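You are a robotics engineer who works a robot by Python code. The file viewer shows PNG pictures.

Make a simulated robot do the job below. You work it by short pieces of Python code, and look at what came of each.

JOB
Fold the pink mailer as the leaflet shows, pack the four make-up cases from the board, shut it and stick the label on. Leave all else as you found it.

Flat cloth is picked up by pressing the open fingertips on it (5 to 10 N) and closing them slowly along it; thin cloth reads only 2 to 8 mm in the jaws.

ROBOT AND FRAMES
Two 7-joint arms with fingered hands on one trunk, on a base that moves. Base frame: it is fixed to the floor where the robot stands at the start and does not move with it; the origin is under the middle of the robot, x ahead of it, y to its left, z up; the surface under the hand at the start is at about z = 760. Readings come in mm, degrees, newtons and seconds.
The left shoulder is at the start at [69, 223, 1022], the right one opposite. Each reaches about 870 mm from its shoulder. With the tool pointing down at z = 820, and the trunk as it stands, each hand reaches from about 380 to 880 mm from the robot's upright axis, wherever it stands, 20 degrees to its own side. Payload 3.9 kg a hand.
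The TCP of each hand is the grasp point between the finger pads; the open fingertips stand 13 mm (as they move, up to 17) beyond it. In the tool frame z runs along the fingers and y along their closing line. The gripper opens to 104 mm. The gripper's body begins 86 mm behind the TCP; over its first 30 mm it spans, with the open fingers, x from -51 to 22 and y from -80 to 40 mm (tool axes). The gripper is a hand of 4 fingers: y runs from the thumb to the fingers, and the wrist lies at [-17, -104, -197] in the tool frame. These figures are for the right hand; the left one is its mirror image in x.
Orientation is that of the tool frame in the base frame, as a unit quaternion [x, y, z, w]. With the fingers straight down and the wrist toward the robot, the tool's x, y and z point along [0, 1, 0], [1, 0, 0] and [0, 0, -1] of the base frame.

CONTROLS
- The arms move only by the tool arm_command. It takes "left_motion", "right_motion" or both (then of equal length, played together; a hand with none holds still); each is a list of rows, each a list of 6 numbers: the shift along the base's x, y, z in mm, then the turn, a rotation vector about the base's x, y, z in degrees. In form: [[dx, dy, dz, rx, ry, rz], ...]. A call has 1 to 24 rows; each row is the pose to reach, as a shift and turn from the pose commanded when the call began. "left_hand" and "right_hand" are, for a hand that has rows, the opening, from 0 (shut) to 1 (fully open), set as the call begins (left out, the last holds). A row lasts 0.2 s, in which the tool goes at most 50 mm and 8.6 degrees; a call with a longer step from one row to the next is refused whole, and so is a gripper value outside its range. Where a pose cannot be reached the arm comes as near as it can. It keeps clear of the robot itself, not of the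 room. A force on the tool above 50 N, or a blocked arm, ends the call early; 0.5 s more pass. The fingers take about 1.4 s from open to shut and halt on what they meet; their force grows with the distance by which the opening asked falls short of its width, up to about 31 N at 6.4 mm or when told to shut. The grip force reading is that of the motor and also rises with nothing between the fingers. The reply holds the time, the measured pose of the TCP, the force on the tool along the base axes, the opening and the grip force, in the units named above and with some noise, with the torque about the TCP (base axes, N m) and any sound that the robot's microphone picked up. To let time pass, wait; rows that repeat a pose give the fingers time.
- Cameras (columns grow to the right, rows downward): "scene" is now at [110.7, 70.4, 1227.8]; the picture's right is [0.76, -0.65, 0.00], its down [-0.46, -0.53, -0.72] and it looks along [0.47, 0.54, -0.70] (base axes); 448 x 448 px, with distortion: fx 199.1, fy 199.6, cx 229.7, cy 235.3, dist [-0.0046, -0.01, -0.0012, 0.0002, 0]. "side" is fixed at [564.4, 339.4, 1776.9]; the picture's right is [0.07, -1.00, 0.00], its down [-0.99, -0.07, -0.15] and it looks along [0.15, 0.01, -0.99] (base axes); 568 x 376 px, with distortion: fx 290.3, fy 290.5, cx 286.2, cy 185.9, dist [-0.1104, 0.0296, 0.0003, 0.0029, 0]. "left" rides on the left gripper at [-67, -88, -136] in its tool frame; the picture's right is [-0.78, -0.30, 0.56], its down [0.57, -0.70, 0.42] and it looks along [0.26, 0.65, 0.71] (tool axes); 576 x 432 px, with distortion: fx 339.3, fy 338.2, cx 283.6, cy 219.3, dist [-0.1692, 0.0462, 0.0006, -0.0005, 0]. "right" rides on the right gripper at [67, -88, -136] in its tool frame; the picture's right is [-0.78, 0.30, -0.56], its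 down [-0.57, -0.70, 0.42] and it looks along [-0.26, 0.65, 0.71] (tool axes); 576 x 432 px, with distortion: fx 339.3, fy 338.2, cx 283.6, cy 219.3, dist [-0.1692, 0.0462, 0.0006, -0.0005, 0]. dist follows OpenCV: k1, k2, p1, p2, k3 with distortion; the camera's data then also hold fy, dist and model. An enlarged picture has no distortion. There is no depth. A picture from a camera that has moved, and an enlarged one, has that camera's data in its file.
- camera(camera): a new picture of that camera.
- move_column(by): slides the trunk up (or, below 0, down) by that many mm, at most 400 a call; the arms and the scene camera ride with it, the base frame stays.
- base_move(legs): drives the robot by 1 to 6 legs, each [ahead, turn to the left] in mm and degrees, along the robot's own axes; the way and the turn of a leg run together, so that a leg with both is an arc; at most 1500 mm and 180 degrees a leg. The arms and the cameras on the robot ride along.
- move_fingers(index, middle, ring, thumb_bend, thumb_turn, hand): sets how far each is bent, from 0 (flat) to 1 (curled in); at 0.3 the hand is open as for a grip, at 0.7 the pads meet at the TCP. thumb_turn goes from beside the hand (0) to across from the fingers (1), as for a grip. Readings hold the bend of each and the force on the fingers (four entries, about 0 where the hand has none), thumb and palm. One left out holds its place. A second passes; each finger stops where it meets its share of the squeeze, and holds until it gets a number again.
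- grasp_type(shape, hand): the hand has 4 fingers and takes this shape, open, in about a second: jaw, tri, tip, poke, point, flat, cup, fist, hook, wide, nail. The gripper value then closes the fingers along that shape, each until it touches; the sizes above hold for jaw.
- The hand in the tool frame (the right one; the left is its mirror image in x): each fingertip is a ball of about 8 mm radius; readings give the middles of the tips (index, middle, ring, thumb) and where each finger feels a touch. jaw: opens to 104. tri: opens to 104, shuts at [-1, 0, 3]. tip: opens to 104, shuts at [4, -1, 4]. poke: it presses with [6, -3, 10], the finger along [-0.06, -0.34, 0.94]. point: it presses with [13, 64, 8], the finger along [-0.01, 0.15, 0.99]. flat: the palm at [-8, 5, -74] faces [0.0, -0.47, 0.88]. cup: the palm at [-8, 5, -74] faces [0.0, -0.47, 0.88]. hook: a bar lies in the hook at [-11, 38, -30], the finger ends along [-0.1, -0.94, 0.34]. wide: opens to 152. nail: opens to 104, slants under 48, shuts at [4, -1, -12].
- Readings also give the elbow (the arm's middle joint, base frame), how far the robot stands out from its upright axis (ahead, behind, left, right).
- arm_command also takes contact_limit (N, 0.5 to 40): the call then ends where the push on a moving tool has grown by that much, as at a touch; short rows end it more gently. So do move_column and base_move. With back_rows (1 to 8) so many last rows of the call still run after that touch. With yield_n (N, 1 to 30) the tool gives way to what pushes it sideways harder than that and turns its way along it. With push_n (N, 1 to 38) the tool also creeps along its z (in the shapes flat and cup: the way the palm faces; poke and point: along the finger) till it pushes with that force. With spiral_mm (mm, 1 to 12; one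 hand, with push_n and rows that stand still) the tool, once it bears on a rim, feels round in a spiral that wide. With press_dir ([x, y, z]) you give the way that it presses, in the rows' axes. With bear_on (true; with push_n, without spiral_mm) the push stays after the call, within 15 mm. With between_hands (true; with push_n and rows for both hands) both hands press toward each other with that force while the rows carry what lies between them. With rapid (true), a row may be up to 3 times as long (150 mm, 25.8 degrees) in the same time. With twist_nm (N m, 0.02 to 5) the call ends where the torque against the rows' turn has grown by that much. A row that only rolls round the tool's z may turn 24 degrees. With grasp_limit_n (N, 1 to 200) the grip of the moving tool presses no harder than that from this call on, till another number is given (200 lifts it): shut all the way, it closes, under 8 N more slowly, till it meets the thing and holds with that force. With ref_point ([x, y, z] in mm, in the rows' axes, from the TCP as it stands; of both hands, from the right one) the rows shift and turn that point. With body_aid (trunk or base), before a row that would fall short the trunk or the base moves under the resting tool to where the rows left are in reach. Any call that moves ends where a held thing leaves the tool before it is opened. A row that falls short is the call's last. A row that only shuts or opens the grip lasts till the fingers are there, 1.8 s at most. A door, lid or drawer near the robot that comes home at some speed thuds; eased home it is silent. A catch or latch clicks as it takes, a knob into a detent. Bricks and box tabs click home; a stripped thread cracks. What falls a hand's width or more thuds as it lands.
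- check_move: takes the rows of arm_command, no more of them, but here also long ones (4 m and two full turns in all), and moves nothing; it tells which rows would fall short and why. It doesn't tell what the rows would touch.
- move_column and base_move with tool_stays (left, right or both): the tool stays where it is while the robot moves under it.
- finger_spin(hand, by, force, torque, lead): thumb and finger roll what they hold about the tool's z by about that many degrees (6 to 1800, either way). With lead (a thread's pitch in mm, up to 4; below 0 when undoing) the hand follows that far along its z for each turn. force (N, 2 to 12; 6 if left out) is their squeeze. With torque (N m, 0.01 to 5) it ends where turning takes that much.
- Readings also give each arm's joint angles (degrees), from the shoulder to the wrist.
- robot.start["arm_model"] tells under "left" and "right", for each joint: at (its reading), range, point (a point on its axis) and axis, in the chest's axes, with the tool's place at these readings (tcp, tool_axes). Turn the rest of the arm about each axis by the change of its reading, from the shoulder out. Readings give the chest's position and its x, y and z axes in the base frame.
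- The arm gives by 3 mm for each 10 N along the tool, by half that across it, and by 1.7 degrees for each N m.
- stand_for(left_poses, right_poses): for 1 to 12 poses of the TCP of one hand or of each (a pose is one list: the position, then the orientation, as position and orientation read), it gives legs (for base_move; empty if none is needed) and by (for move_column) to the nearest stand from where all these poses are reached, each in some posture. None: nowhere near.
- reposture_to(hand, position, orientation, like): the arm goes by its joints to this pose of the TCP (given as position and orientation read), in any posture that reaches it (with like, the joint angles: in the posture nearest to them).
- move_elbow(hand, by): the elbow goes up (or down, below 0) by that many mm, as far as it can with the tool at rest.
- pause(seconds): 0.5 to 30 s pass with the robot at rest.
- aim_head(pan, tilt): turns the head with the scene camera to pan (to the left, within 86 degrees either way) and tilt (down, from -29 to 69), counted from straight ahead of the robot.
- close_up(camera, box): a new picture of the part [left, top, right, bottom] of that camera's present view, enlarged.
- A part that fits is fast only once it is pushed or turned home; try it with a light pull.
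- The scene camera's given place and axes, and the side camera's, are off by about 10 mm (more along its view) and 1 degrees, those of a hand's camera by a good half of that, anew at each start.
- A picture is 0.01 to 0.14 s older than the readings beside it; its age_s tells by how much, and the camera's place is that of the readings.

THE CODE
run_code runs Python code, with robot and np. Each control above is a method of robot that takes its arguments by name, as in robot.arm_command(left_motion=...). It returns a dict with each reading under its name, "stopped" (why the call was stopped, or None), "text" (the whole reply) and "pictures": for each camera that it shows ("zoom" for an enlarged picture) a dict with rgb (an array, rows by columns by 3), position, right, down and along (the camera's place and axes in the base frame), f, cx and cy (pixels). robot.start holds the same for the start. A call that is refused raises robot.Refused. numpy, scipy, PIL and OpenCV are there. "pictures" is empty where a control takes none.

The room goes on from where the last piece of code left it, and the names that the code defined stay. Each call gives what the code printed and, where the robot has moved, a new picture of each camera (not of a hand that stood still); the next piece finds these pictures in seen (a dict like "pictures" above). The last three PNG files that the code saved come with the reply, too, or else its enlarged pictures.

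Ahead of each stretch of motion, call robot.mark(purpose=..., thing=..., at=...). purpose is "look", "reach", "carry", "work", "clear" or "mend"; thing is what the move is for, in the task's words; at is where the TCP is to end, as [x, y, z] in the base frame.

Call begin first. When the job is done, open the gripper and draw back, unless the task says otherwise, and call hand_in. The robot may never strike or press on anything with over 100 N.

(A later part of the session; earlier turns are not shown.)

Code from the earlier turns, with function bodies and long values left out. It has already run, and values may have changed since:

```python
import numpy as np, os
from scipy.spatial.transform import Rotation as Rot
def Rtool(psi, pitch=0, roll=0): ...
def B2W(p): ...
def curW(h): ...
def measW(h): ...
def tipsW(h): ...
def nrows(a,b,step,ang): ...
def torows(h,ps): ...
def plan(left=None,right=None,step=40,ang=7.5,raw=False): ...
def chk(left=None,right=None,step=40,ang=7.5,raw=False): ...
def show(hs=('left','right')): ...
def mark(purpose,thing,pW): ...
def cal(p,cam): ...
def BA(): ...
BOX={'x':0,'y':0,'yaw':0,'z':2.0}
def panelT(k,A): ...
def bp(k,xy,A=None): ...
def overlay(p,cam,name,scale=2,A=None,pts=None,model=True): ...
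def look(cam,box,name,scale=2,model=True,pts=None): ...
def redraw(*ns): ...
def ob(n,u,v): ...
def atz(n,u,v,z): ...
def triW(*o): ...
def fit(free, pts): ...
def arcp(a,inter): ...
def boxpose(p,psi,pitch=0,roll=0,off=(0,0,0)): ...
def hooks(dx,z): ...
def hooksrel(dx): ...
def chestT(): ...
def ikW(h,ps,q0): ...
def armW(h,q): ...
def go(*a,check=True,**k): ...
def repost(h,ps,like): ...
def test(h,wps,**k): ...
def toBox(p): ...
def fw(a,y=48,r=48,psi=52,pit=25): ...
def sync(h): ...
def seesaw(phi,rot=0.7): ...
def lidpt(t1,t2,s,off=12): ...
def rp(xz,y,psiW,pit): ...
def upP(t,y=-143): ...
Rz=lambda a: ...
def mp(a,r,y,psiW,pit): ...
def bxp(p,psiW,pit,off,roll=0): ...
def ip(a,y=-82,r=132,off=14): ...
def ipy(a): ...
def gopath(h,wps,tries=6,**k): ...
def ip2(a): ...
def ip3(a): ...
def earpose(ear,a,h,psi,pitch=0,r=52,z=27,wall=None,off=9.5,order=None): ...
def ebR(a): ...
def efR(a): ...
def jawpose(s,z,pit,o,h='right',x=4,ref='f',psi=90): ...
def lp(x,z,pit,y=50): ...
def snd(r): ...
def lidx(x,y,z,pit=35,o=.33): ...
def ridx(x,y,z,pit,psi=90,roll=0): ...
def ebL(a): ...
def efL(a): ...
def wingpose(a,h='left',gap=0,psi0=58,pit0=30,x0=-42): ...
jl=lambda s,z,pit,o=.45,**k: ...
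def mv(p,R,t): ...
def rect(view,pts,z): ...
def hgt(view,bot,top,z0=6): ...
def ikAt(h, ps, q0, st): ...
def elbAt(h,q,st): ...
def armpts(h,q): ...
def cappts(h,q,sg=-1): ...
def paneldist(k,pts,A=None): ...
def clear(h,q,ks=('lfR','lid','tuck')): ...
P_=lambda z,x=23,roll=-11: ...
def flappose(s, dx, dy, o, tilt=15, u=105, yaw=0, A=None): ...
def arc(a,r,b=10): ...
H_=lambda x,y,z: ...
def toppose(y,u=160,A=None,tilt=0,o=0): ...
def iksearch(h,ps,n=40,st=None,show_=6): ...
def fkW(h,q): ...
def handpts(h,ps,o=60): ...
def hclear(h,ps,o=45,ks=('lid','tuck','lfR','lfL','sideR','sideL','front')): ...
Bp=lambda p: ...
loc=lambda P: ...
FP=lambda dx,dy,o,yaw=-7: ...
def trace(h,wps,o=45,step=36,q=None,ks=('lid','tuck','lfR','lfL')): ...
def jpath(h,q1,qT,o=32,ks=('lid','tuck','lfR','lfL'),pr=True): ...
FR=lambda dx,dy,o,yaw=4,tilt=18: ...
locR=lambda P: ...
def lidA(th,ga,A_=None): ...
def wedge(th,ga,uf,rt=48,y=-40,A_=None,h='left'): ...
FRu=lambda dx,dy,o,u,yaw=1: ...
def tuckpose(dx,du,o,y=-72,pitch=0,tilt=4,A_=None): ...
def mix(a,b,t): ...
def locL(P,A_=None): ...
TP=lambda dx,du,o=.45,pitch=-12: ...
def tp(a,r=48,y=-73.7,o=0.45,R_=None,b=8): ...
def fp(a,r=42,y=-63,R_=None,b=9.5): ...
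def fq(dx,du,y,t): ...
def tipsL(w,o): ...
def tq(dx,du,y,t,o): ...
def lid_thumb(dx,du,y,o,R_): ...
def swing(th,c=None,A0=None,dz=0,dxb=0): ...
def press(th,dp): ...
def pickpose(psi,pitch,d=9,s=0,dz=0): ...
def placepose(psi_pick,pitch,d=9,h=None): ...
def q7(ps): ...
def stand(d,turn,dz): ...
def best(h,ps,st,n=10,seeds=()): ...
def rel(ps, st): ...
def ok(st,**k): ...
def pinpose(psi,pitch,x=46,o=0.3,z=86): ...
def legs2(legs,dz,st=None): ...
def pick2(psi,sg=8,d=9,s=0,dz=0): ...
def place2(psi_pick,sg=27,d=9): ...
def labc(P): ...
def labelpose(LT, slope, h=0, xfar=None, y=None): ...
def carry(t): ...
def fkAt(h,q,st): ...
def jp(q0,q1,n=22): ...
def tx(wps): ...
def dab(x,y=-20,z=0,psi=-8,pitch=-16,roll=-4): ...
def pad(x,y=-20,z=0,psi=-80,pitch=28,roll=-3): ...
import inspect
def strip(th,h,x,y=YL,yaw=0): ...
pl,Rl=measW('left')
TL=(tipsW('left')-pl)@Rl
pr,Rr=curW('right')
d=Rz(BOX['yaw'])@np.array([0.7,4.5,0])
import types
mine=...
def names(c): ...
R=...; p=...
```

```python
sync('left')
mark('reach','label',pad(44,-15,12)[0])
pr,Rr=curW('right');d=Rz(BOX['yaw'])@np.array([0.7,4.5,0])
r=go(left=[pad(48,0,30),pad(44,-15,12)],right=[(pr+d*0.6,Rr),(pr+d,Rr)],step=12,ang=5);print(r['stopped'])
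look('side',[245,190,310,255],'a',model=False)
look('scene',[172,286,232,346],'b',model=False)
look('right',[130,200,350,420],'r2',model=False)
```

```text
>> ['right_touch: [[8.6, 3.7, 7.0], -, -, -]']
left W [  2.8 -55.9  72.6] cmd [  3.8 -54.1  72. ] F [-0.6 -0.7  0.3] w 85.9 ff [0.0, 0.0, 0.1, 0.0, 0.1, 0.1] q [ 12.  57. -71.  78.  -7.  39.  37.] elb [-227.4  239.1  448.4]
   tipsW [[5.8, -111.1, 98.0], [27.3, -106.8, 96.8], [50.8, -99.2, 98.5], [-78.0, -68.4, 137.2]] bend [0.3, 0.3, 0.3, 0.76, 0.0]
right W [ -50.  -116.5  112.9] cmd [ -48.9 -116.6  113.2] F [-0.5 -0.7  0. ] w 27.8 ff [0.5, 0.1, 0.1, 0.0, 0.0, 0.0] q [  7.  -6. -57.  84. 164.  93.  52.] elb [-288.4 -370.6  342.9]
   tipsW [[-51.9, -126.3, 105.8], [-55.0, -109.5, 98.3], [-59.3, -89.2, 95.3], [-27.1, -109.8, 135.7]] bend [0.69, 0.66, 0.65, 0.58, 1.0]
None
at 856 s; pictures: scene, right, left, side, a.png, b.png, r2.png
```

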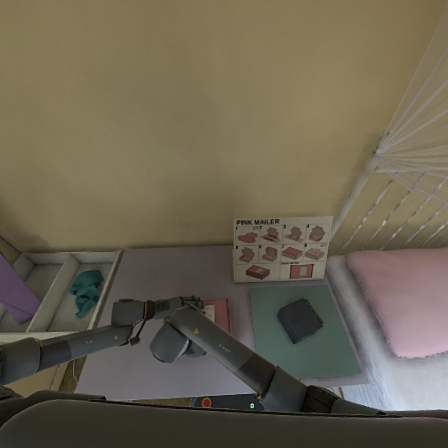

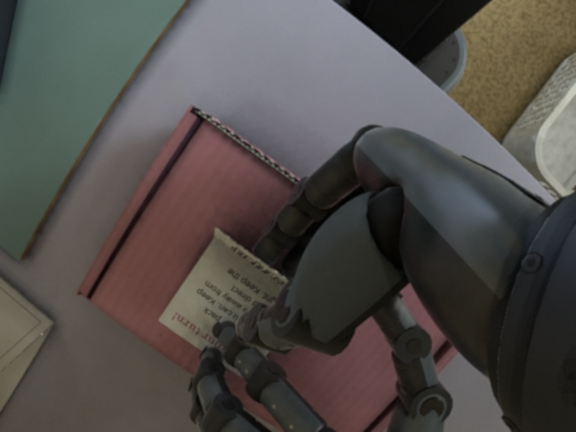

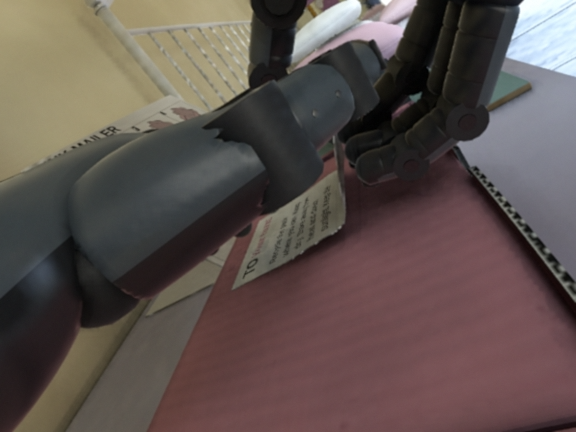

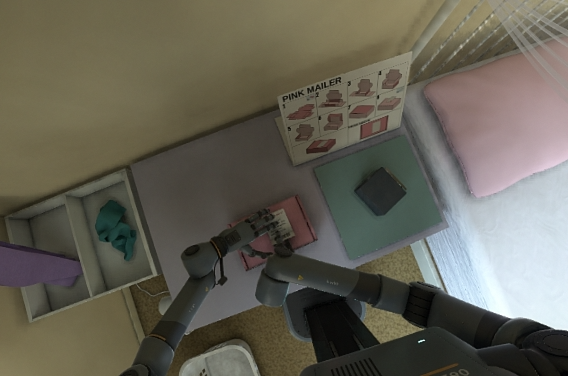

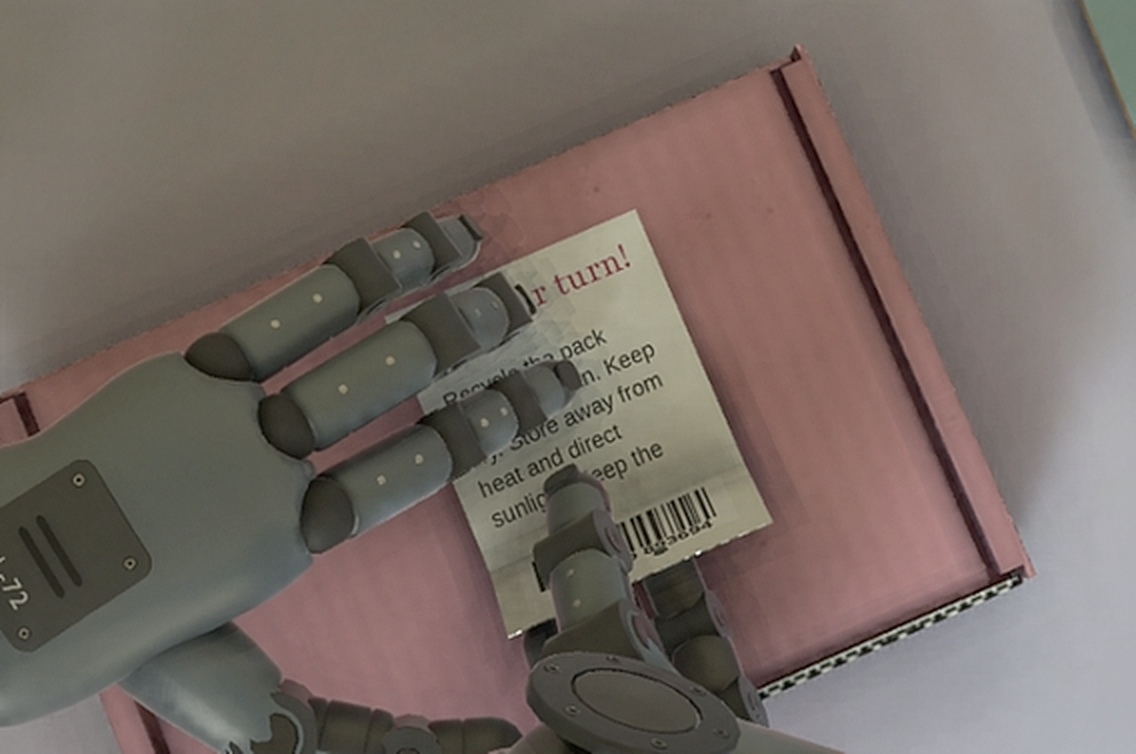

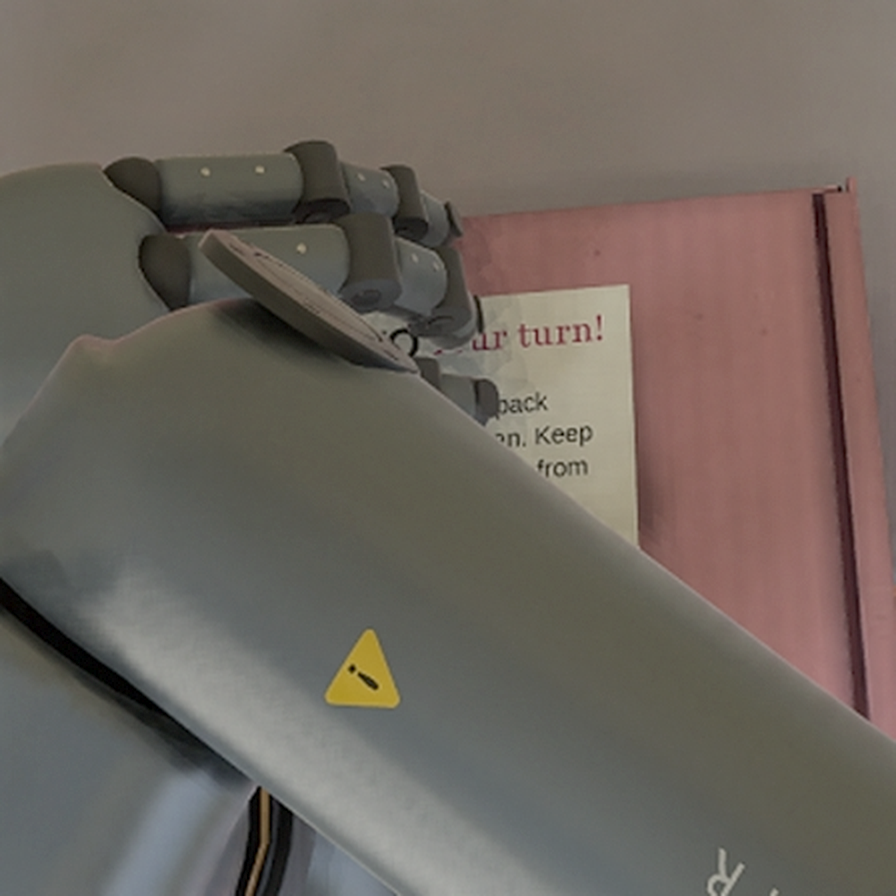

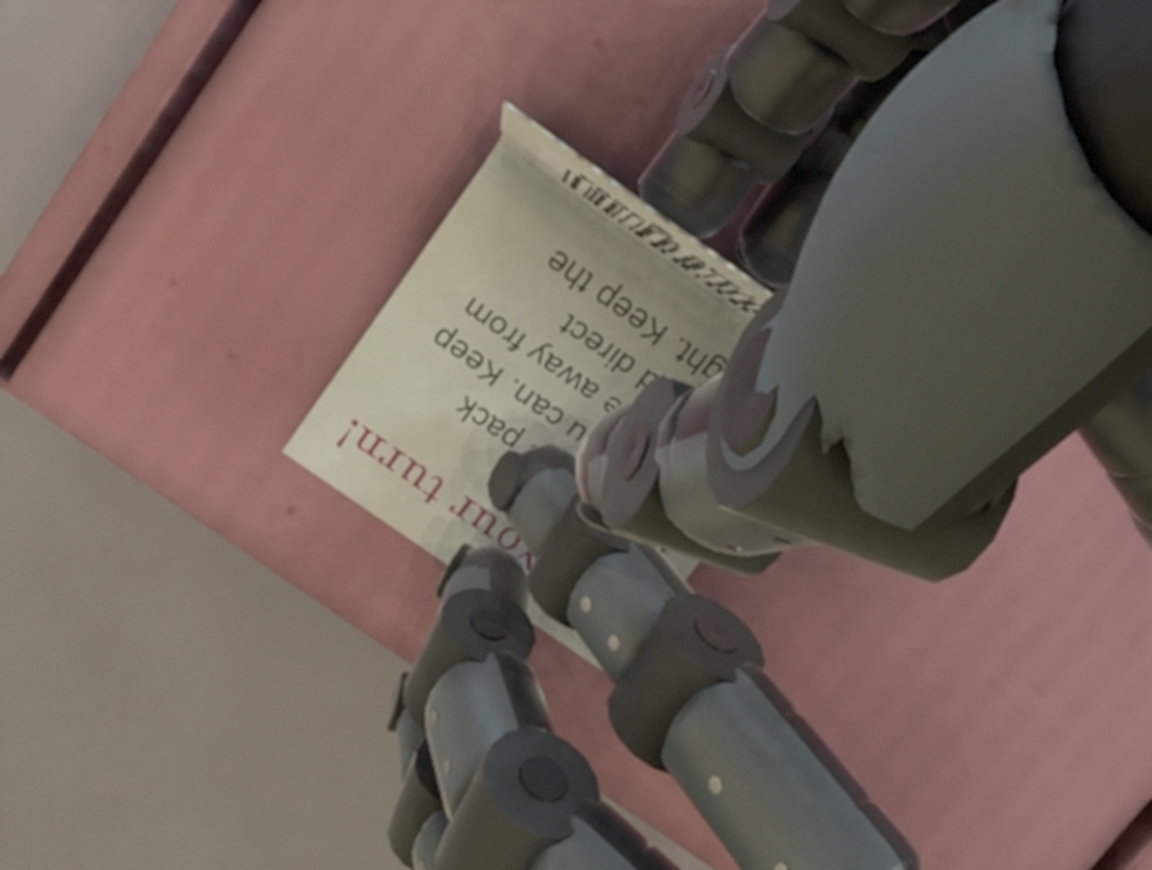

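```python
def rel(view,pts,z=77):
    return {k:toBox(atz(view,*v,z)).round(1).tolist() for k,v in pts.items()}
print(rel('a',dict(fr=(636,210),fl=(385,318),backR=(800,45),frontR=(1034,573),gapR=(775,69),gapL=(20,394),front1=(765,695),front2=(1020,581),back1=(180,318),back2=(760,68))))
print(triW(('a',773,521),('r2',505,100))[1],toBox(triW(('a',773,521),('r2',505,100))[0]).round(1),toBox(atz('a',508,639,116)).round(1))
print(toBox(triW(('a',636,210),('b',629,284),('r2',283,451))[0]).round(1))
look('left',[200,100,420,300],'l',model=False)
```

```text
{'fr': [55.5, -60.9, 77.0], 'fl': [55.8, 15.0, 77.0], 'backR': [79.6, -121.8, 77.0], 'frontR': [-80.0, -121.7, 77.0], 'gapR': [76.2, -112.6, 77.0], 'gapL': [76.9, 115.8, 77.0], 'front1': [-80.5, -40.4, 77.0], 'front2': [-80.5, -117.2, 77.0], 'back1': [78.6, 67.2, 77.0], 'back2': [78.1, -108.8, 77.0]}
[0.8 0.8] [-37.  -61.4 111.8] [-36.8  15.8 116. ]
[ 55.4 -61.   75.8]
at 856 s; pictures: l.png
```

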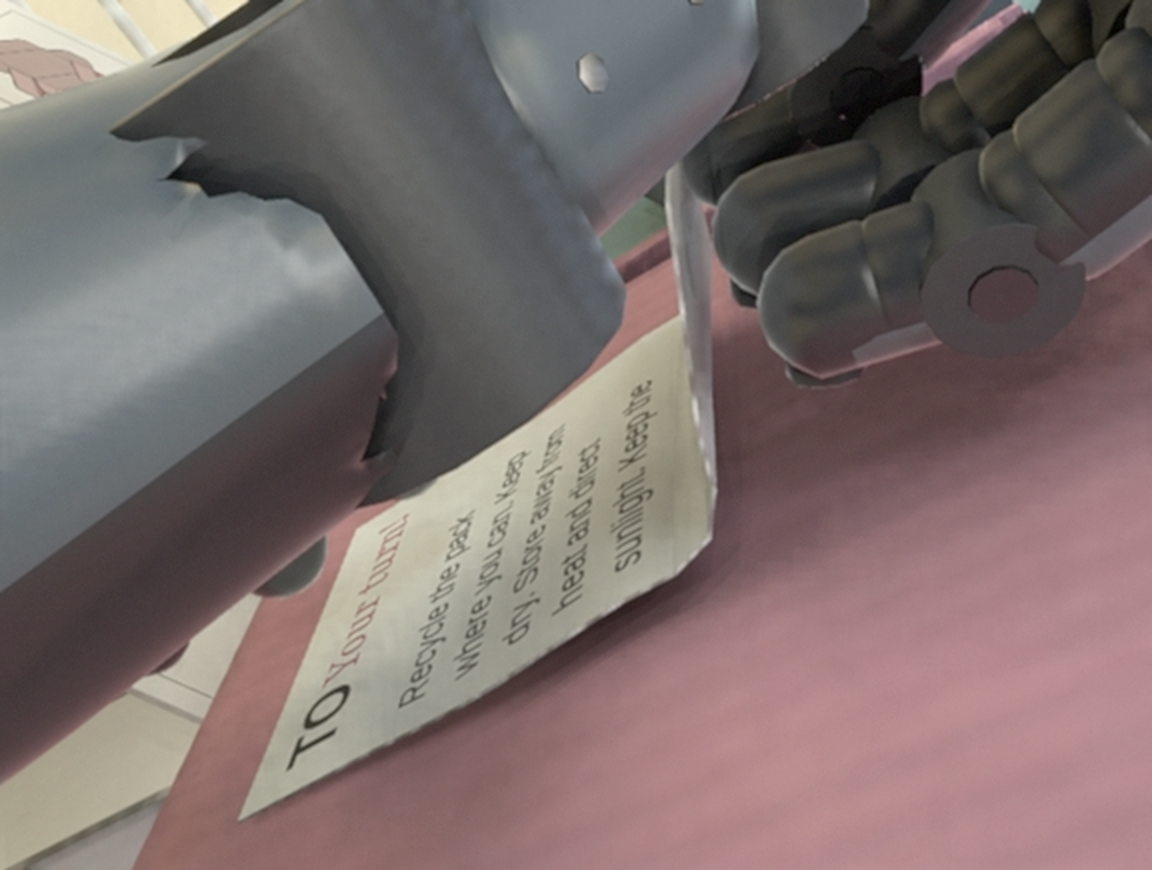

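```python
BOX['x']+= -0.5; BOX['y']+=1.6
mark('work','label',pad(44,-19,-3)[0])
r=go(left=[pad(44,-19,6),pad(44,-19,-8)],step=2.5,ang=3,contact_limit=6);print(r['stopped'],r.get('left_touch'))
look('side',[245,190,310,255],'a',model=False)
look('left',[200,100,420,300],'l',model=False)
```

```text
>> ['left_touch: [-, [13.7, 60.0, 12.5], -, -]', 'right_touch: [[7.8, 4.3, 6.2], -, -, -]']
STOPPED stopped in row 9 (left hand): the force on the tool changed by as much as was asked; the commanded pose now lies on the row's line, as far along as the tool got
left W [  3.8 -57.   57.7] cmd [  3.8 -57.   57.7] F [ 1.1 -0.5  4.6] w 85.9 ff [0.0, 5.2, 0.1, 0.0, 0.0, 0.0] q [ 13.  53. -72.  73.  -6.  42.  35.] elb [-222.2  227.3  441.2]
   tipsW [[6.6, -111.6, 84.3], [28.2, -106.7, 81.9], [51.2, -98.5, 84.6], [-77.5, -68.1, 122.0]] bend [0.3, 0.3, 0.31, 0.76, 0.0]
stopped in row 9 (left hand): the force on the tool changed by as much as was asked; the commanded pose now lies on the row's line, as far along as the tool got [None, [13.7, 60.0, 12.5], None, None]
at 859 s; pictures: scene, left, side, a.png, l.png
```

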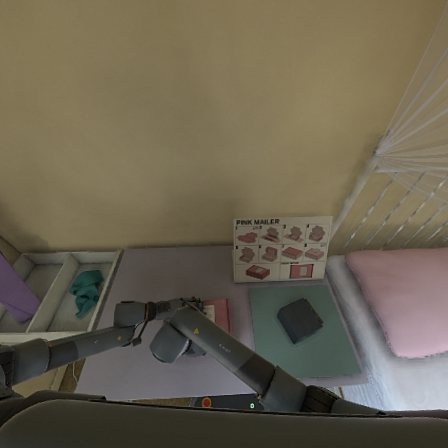

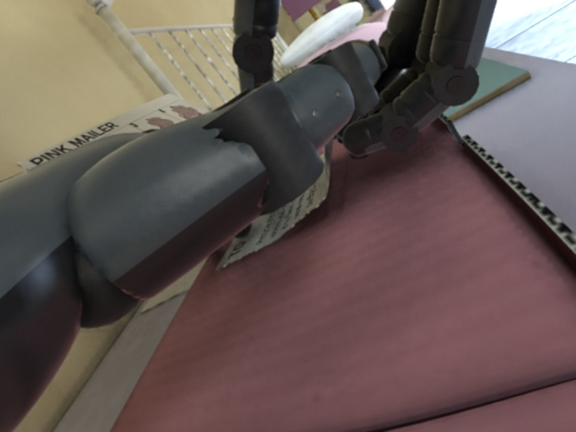

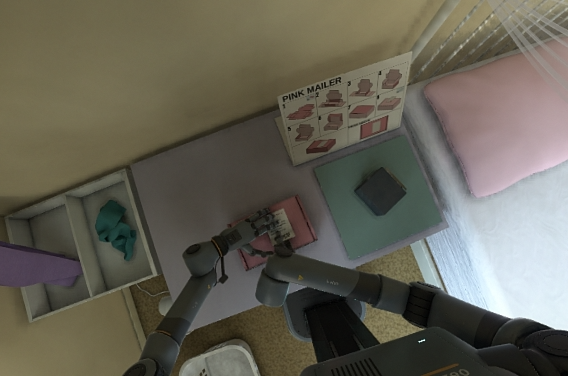

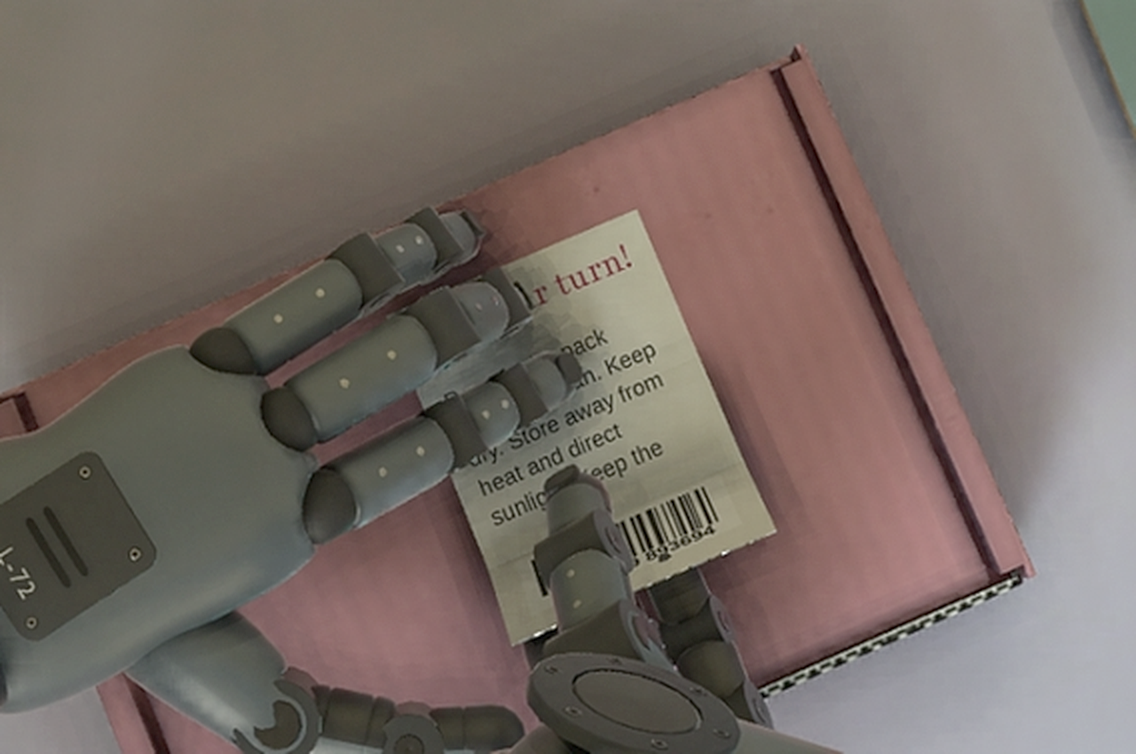

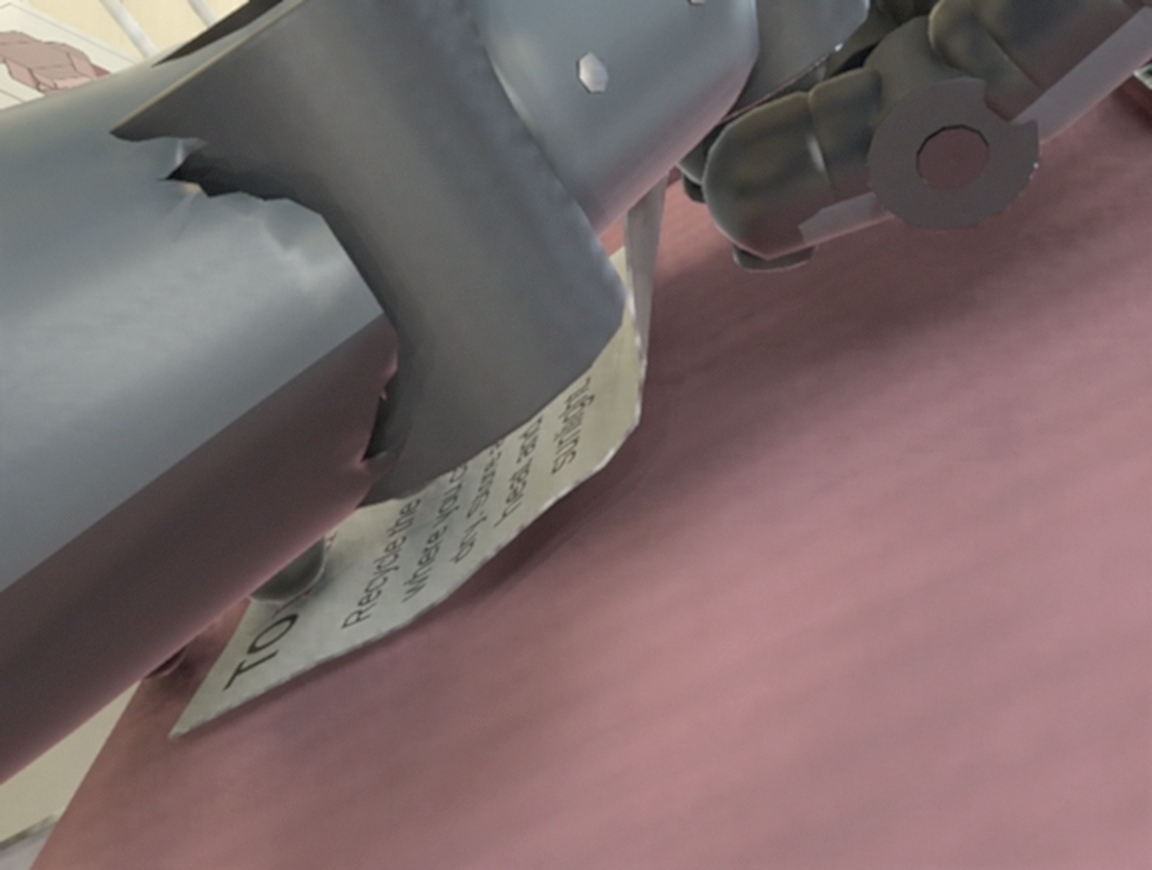

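```python
pr,Rr=curW('right');Rb_=Rz(BOX['yaw'])
def rr(d,pitch=0): return (pr+Rb_@np.array(d,float),Rot.from_rotvec(-np.radians(pitch)*(Rb_@[0,1,0])).as_matrix()@Rr)
Wq=[rr((-5,0,3)),rr((-14,0,5)),rr((-26,0,6)),rr((-42,-3,10))]
print(tx(Wq))
mark('clear','label',Wq[-1][0])
r=go(right=Wq,step=3,ang=3,contact_limit=5);print(r['stopped'],r.get('right_touch'));show(['left'])
look('side',[245,190,310,255],'a',model=False)
look('left',[200,100,420,300],'l',model=False)
```

```text
every row is in reach
right fingertips at the last pose, as now bent (base frame): [[491.0, 306.0, 874.0], [482.0, 322.0, 868.0], [470.0, 338.0, 864.0], [509.0, 332.0, 905.0]]
>> ['left_touch: [[-10.6, 53.6, 10.4], [12.5, 57.5, 10.3], -, -]']
right W [ -92.4 -121.5  121.8] cmd [ -90.6 -122.5  123.2] F [0.2 0.1 0.6] w 33.9 ff [0.0, 0.0, 0.1, 0.1, 0.1, 0.0] q [  3.  -2. -62.  92. 163.  97.  54.] elb [-310.2 -389.8  341.3]
   tipsW [[-97.8, -132.0, 110.7], [-97.5, -114.5, 107.2], [-101.8, -94.1, 104.2], [-68.0, -113.3, 146.2]] bend [0.65, 0.66, 0.65, 0.55, 1.0]
None None
left W [  3.8 -56.6  57.5] cmd [  3.8 -57.   57.7] F [ 0.4 -1.5  4.3] w 85.9 ff [0.5, 4.2, 0.0, 0.0, 0.0, 0.1] q [ 13.  53. -72.  73.  -6.  42.  35.] elb [-224.7  229.7  439.7]
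   tipsW [[5.6, -109.0, 81.2], [28.1, -105.9, 81.5], [51.0, -99.1, 85.2], [-77.0, -68.2, 122.2]] bend [0.32, 0.3, 0.3, 0.76, 0.0]
at 862 s; pictures: scene, right, side, a.png, l.png
```

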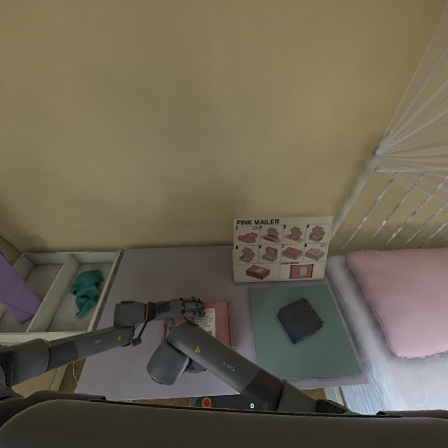

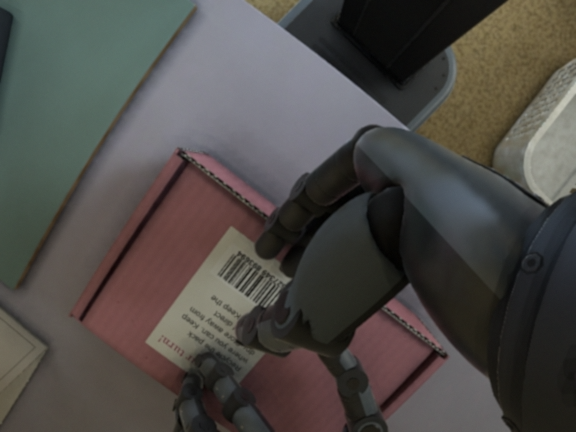

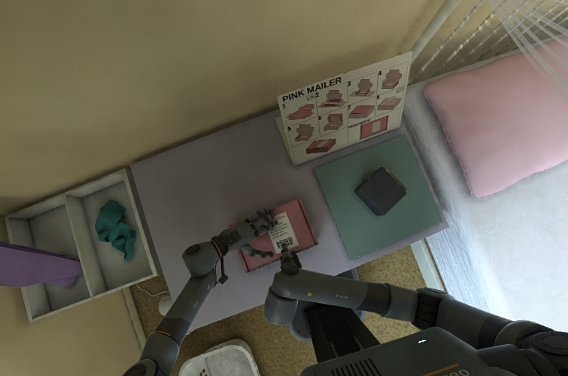

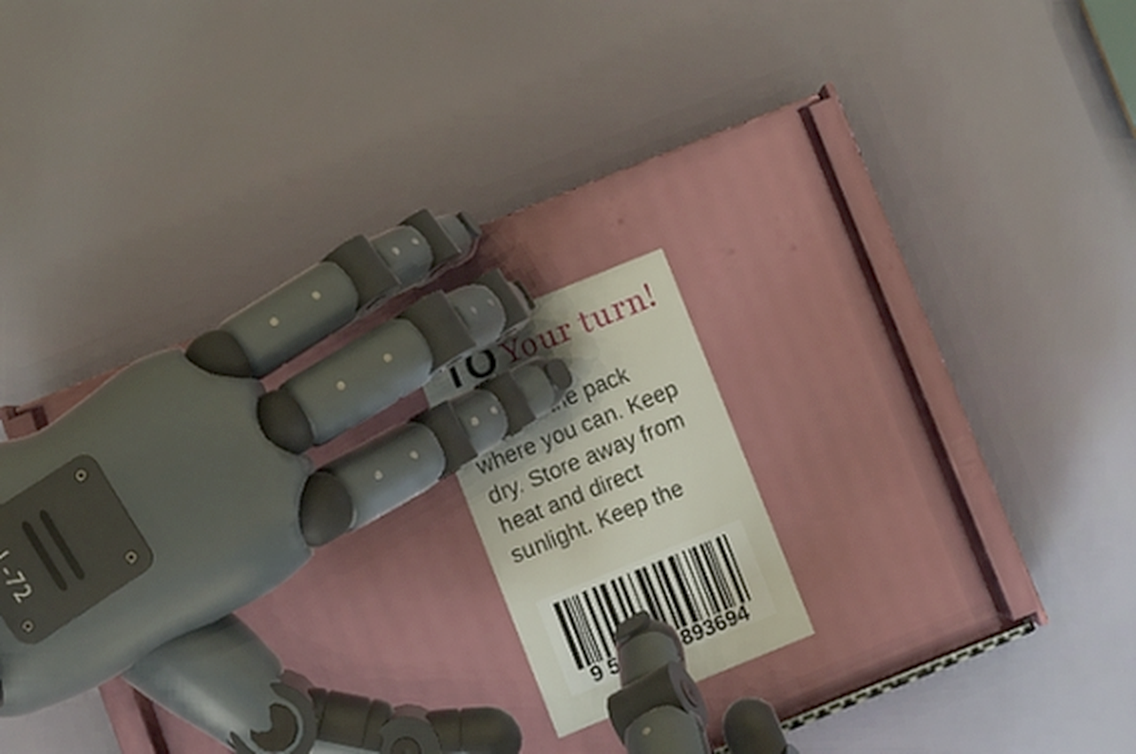

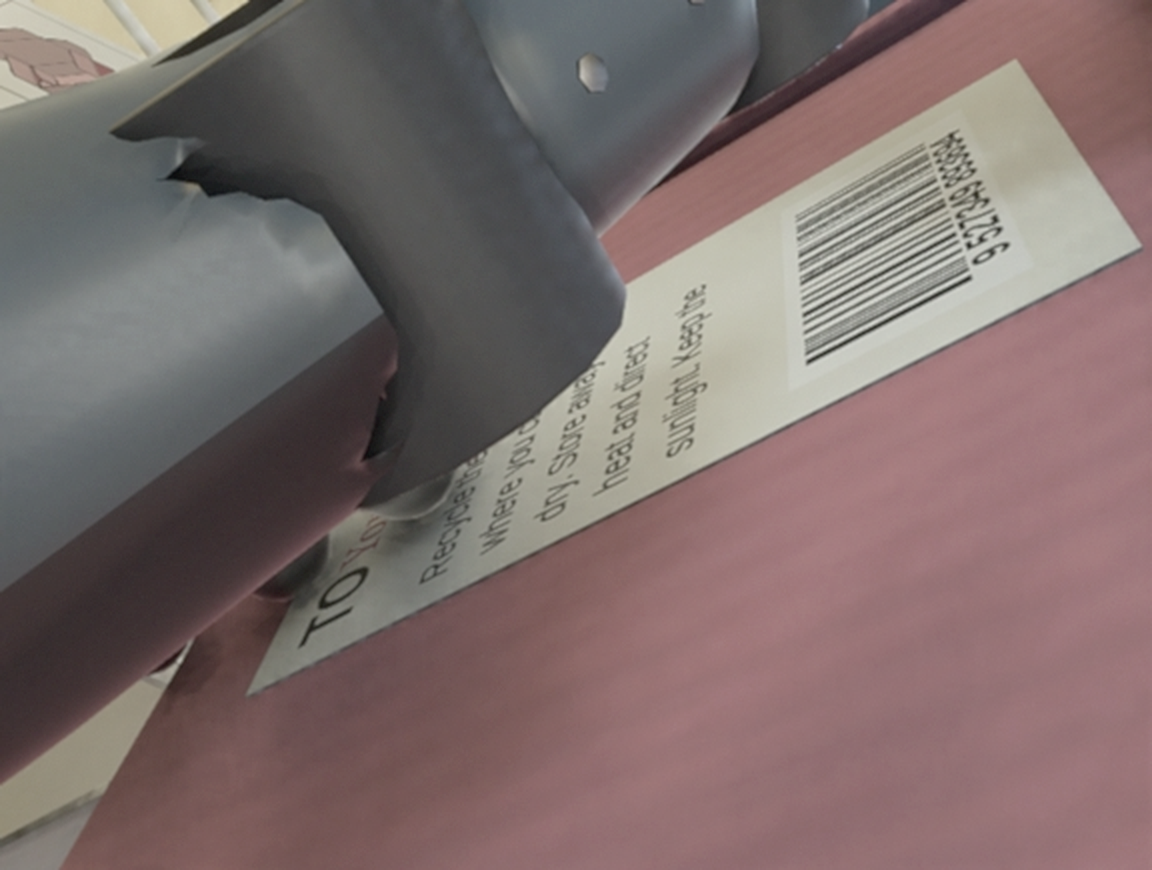

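```python
P_={k:atz('a',*v,77) for k,v in dict(backR=(829,85),frontR=(1046,622),backL=(3,407),front1=(780,733),front2=(1034,630),back1=(490,224),back2=(790,105),lfr=(662,249),lnr=(815,634),lnl=(559,738)).items()}
for k,v in P_.items(): print(k,toBox(v).round(1))
dv=P_['backR']-P_['frontR'];y1=np.degrees(np.arctan2(dv[1],dv[0]));dv2=P_['backL']-P_['backR'];y2=np.degrees(np.arctan2(-dv2[0],dv2[1]));print(y1,y2,np.linalg.norm(dv),np.linalg.norm(dv2))
c_=(P_['backL']+P_['frontR'])/2;print(c_)
BOX['x'],BOX['y'],BOX['yaw']=float(c_[0]),float(c_[1]),float((y1+2*y2)/3)
for k,v in P_.items(): print(k,toBox(v).round(1))
print([toBox(t).round(1) for t in tipsW('left')],[toBox(t).round(1) for t in tipsW('right')])
look('side',[245,193,320,268],'a')
look('right',[50,120,470,420],'r2',model=False)
```

```text
backR [  66.4 -126.3   77. ]
frontR [ -93.  -120.8   77. ]
backL [ 75.9 119.8  77. ]
front1 [-91.  -41.7  77. ]
front2 [ -93.7 -116.9   77. ]
back1 [ 68.6 -23.6  77. ]
back2 [  65.6 -114.    77. ]
lfr [ 43.  -64.9  77. ]
lnr [-70.6 -61.3  77. ]
lnl [-68.   14.2  77. ]
1.9398662892020275 1.696449603043503 159.5149725207808 246.2897933001966
[-25.  -91.9  77. ]
backR [  79.6 -122.9   77. ]
frontR [ -79.9 -123.4   77. ]
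backL [ 79.9 123.4  77. ]
front1 [-80.9 -44.2  77. ]
front2 [ -80.7 -119.5   77. ]
back1 [ 77.9 -20.2  77. ]
back2 [  78.3 -110.6   77. ]
lfr [ 53.9 -62.4  77. ]
lnr [-59.7 -63.   77. ]
lnl [-60.   12.5  77. ]
[array([ 30.1, -18. ,  81.2]), array([ 52.7, -15.7,  81.5]), array([75.7, -9.5, 85.2]), array([-51.2,  25.3, 122.2])] [array([-74. , -37.8, 110.7]), array([-73.2, -20.3, 107.2]), array([-76.8,   0.2, 104.2]), array([-43.6, -20.1, 146.2])]
at 862 s; pictures: a.png, r2.png
```

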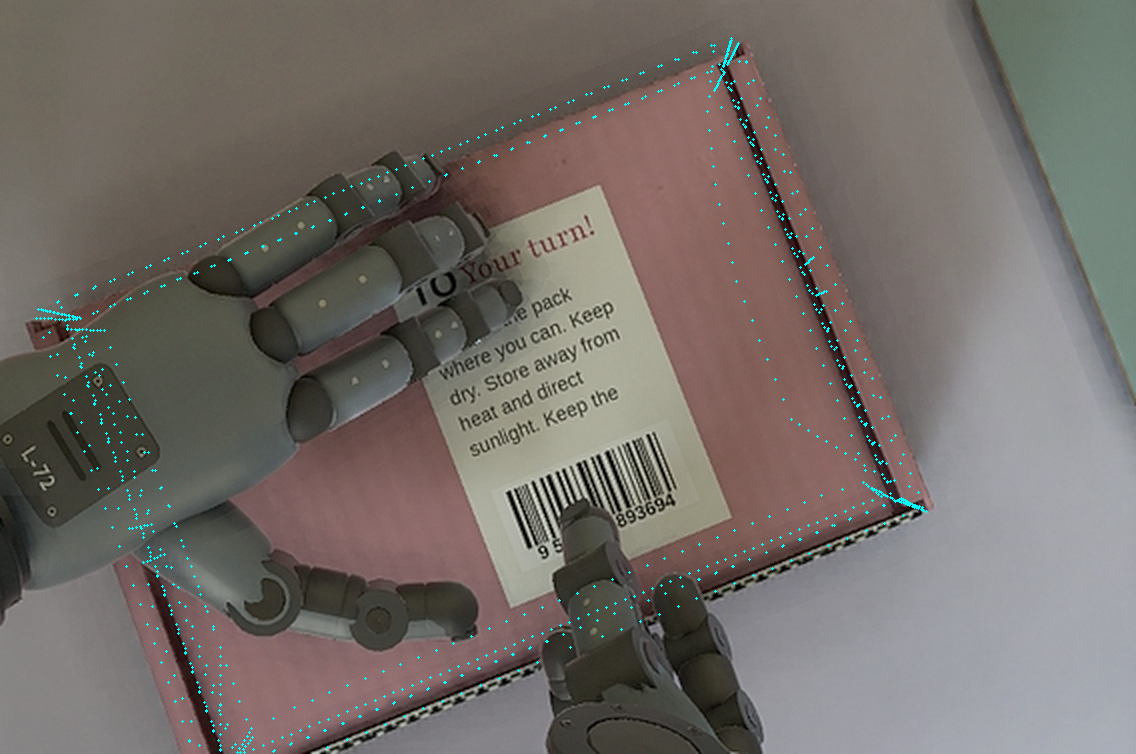

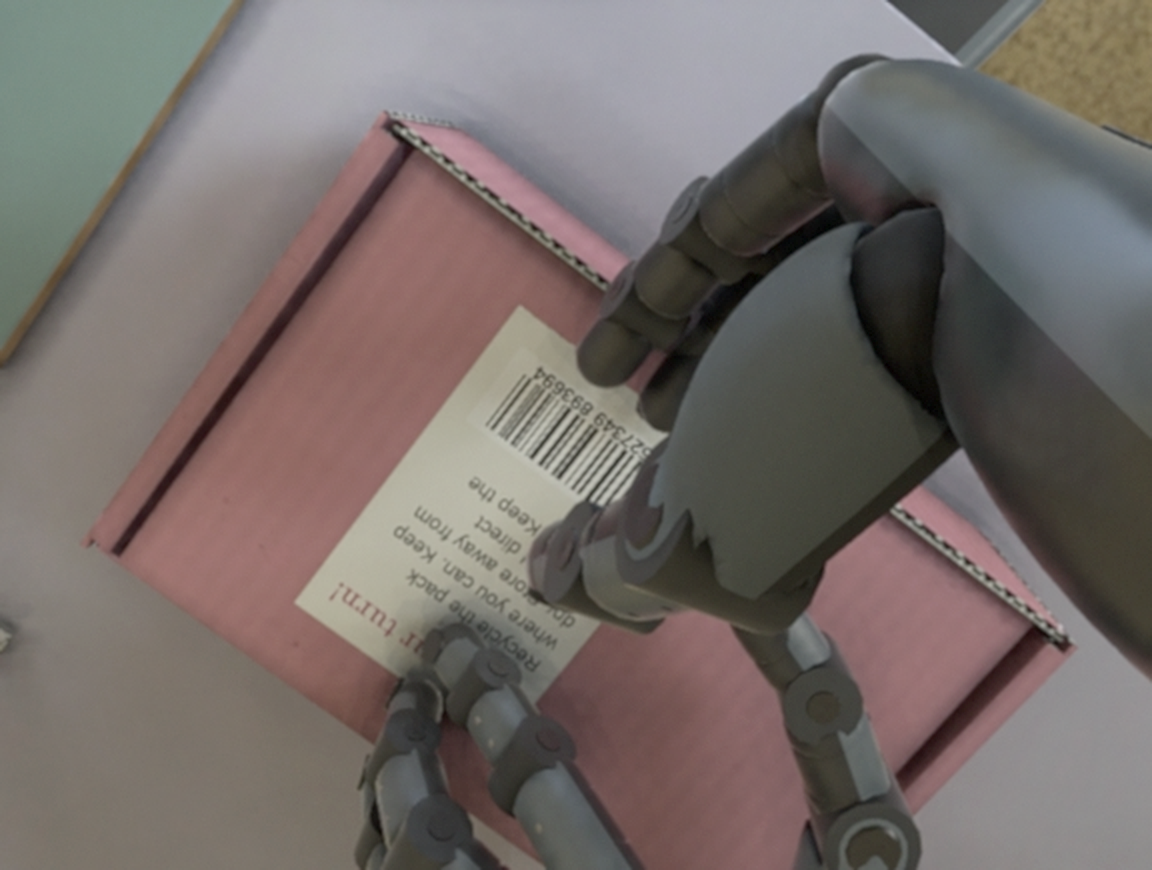

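```python
sync('left');pr,Rr=curW('right');Rb_=Rz(BOX['yaw'])
Wr=[rr((-6,-14,10),1),rr((-12,-60,40),5),rr((-15,-140,85),12)]
print(tx(Wr))
pl_,Rl_=curW('left')
Wl=[(pl_+[0,0,8],Rl_),pad(34,-20,11),pad(-3,-25,8)]
for w in Wl+[pad(-41,-25,-8),pad(-41,-45,-8)]: print([toBox(t).round(0).tolist() for t in w[0]+TL@w[1].T])
```

```text
every row is in reach
right fingertips at the last pose, as now bent (base frame): [[538.0, 173.0, 956.0], [531.0, 190.0, 952.0], [519.0, 207.0, 948.0], [550.0, 198.0, 996.0]]
[[31.0, -20.0, 90.0], [53.0, -17.0, 89.0], [77.0, -10.0, 91.0], [-51.0, 25.0, 129.0]]
[[12.0, -23.0, 97.0], [34.0, -20.0, 95.0], [58.0, -14.0, 97.0], [-69.0, 25.0, 136.0]]
[[-25.0, -28.0, 94.0], [-3.0, -25.0, 92.0], [21.0, -19.0, 94.0], [-106.0, 20.0, 133.0]]
[[-63.0, -28.0, 78.0], [-41.0, -25.0, 76.0], [-17.0, -19.0, 78.0], [-144.0, 20.0, 117.0]]
[[-63.0, -48.0, 78.0], [-41.0, -45.0, 76.0], [-17.0, -39.0, 78.0], [-144.0, -0.0, 117.0]]
at 862 s; pictures: scene, side
```

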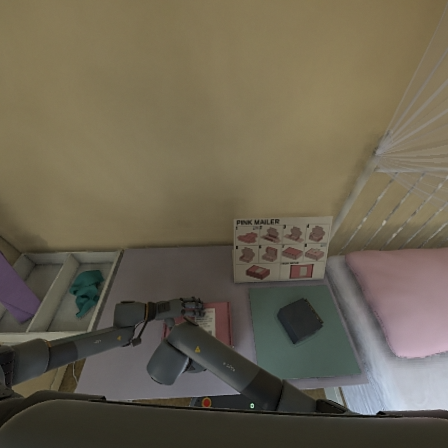

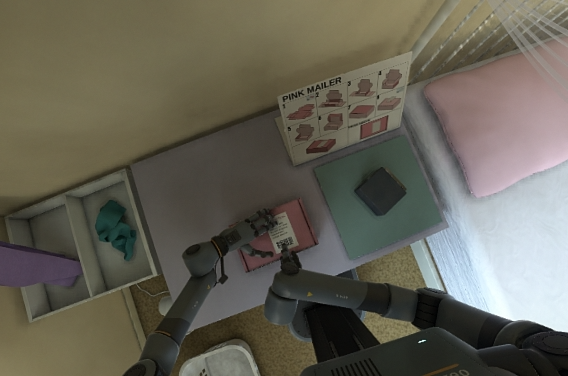

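```python
mark('clear','label',Wr[-1][0])
r=go(right=Wr,left=[(pl_+[0,0,9],Rl_),pad(42,-21,11),pad(35,-25,8)],step=22,ang=4);print(r['stopped'],r.get('left_touch'))
look('side',[245,193,320,268],'a',model=False)
look('left',[200,80,460,320],'l',model=False)
```

```text
left W [-11.2 -64.1  67.1] cmd [-12.5 -64.6  68. ] F [ 0.5 -0.  -0.6] w 85.9 ff [0.0, 0.0, 0.1, 0.0, 0.0, 0.2] q [ 12.  56. -72.  78.  -8.  39.  36.] elb [-225.4  236.7  451. ]
   tipsW [[-11.2, -118.0, 92.3], [11.4, -114.6, 90.2], [34.5, -108.6, 93.9], [-92.0, -73.8, 132.2]] bend [0.3, 0.3, 0.3, 0.76, 0.0]
right W [-101.1 -263.7  207.3] cmd [-103.1 -261.9  206.8] F [ 0.2  0.1 -0.6] w 33.9 ff [0.1, 0.0, 0.1, 0.0, 0.0, 0.0] q [-23.  18. -52. 131. 148.  90.  37.] elb [-453.5 -478.3  361.2]
   tipsW [[-104.0, -274.1, 195.3], [-103.0, -256.6, 192.0], [-106.7, -236.2, 188.4], [-82.2, -255.7, 236.3]] bend [0.65, 0.66, 0.65, 0.55, 1.0]
None None
at 865 s; pictures: scene, right, left, side, a.png, l.png
```

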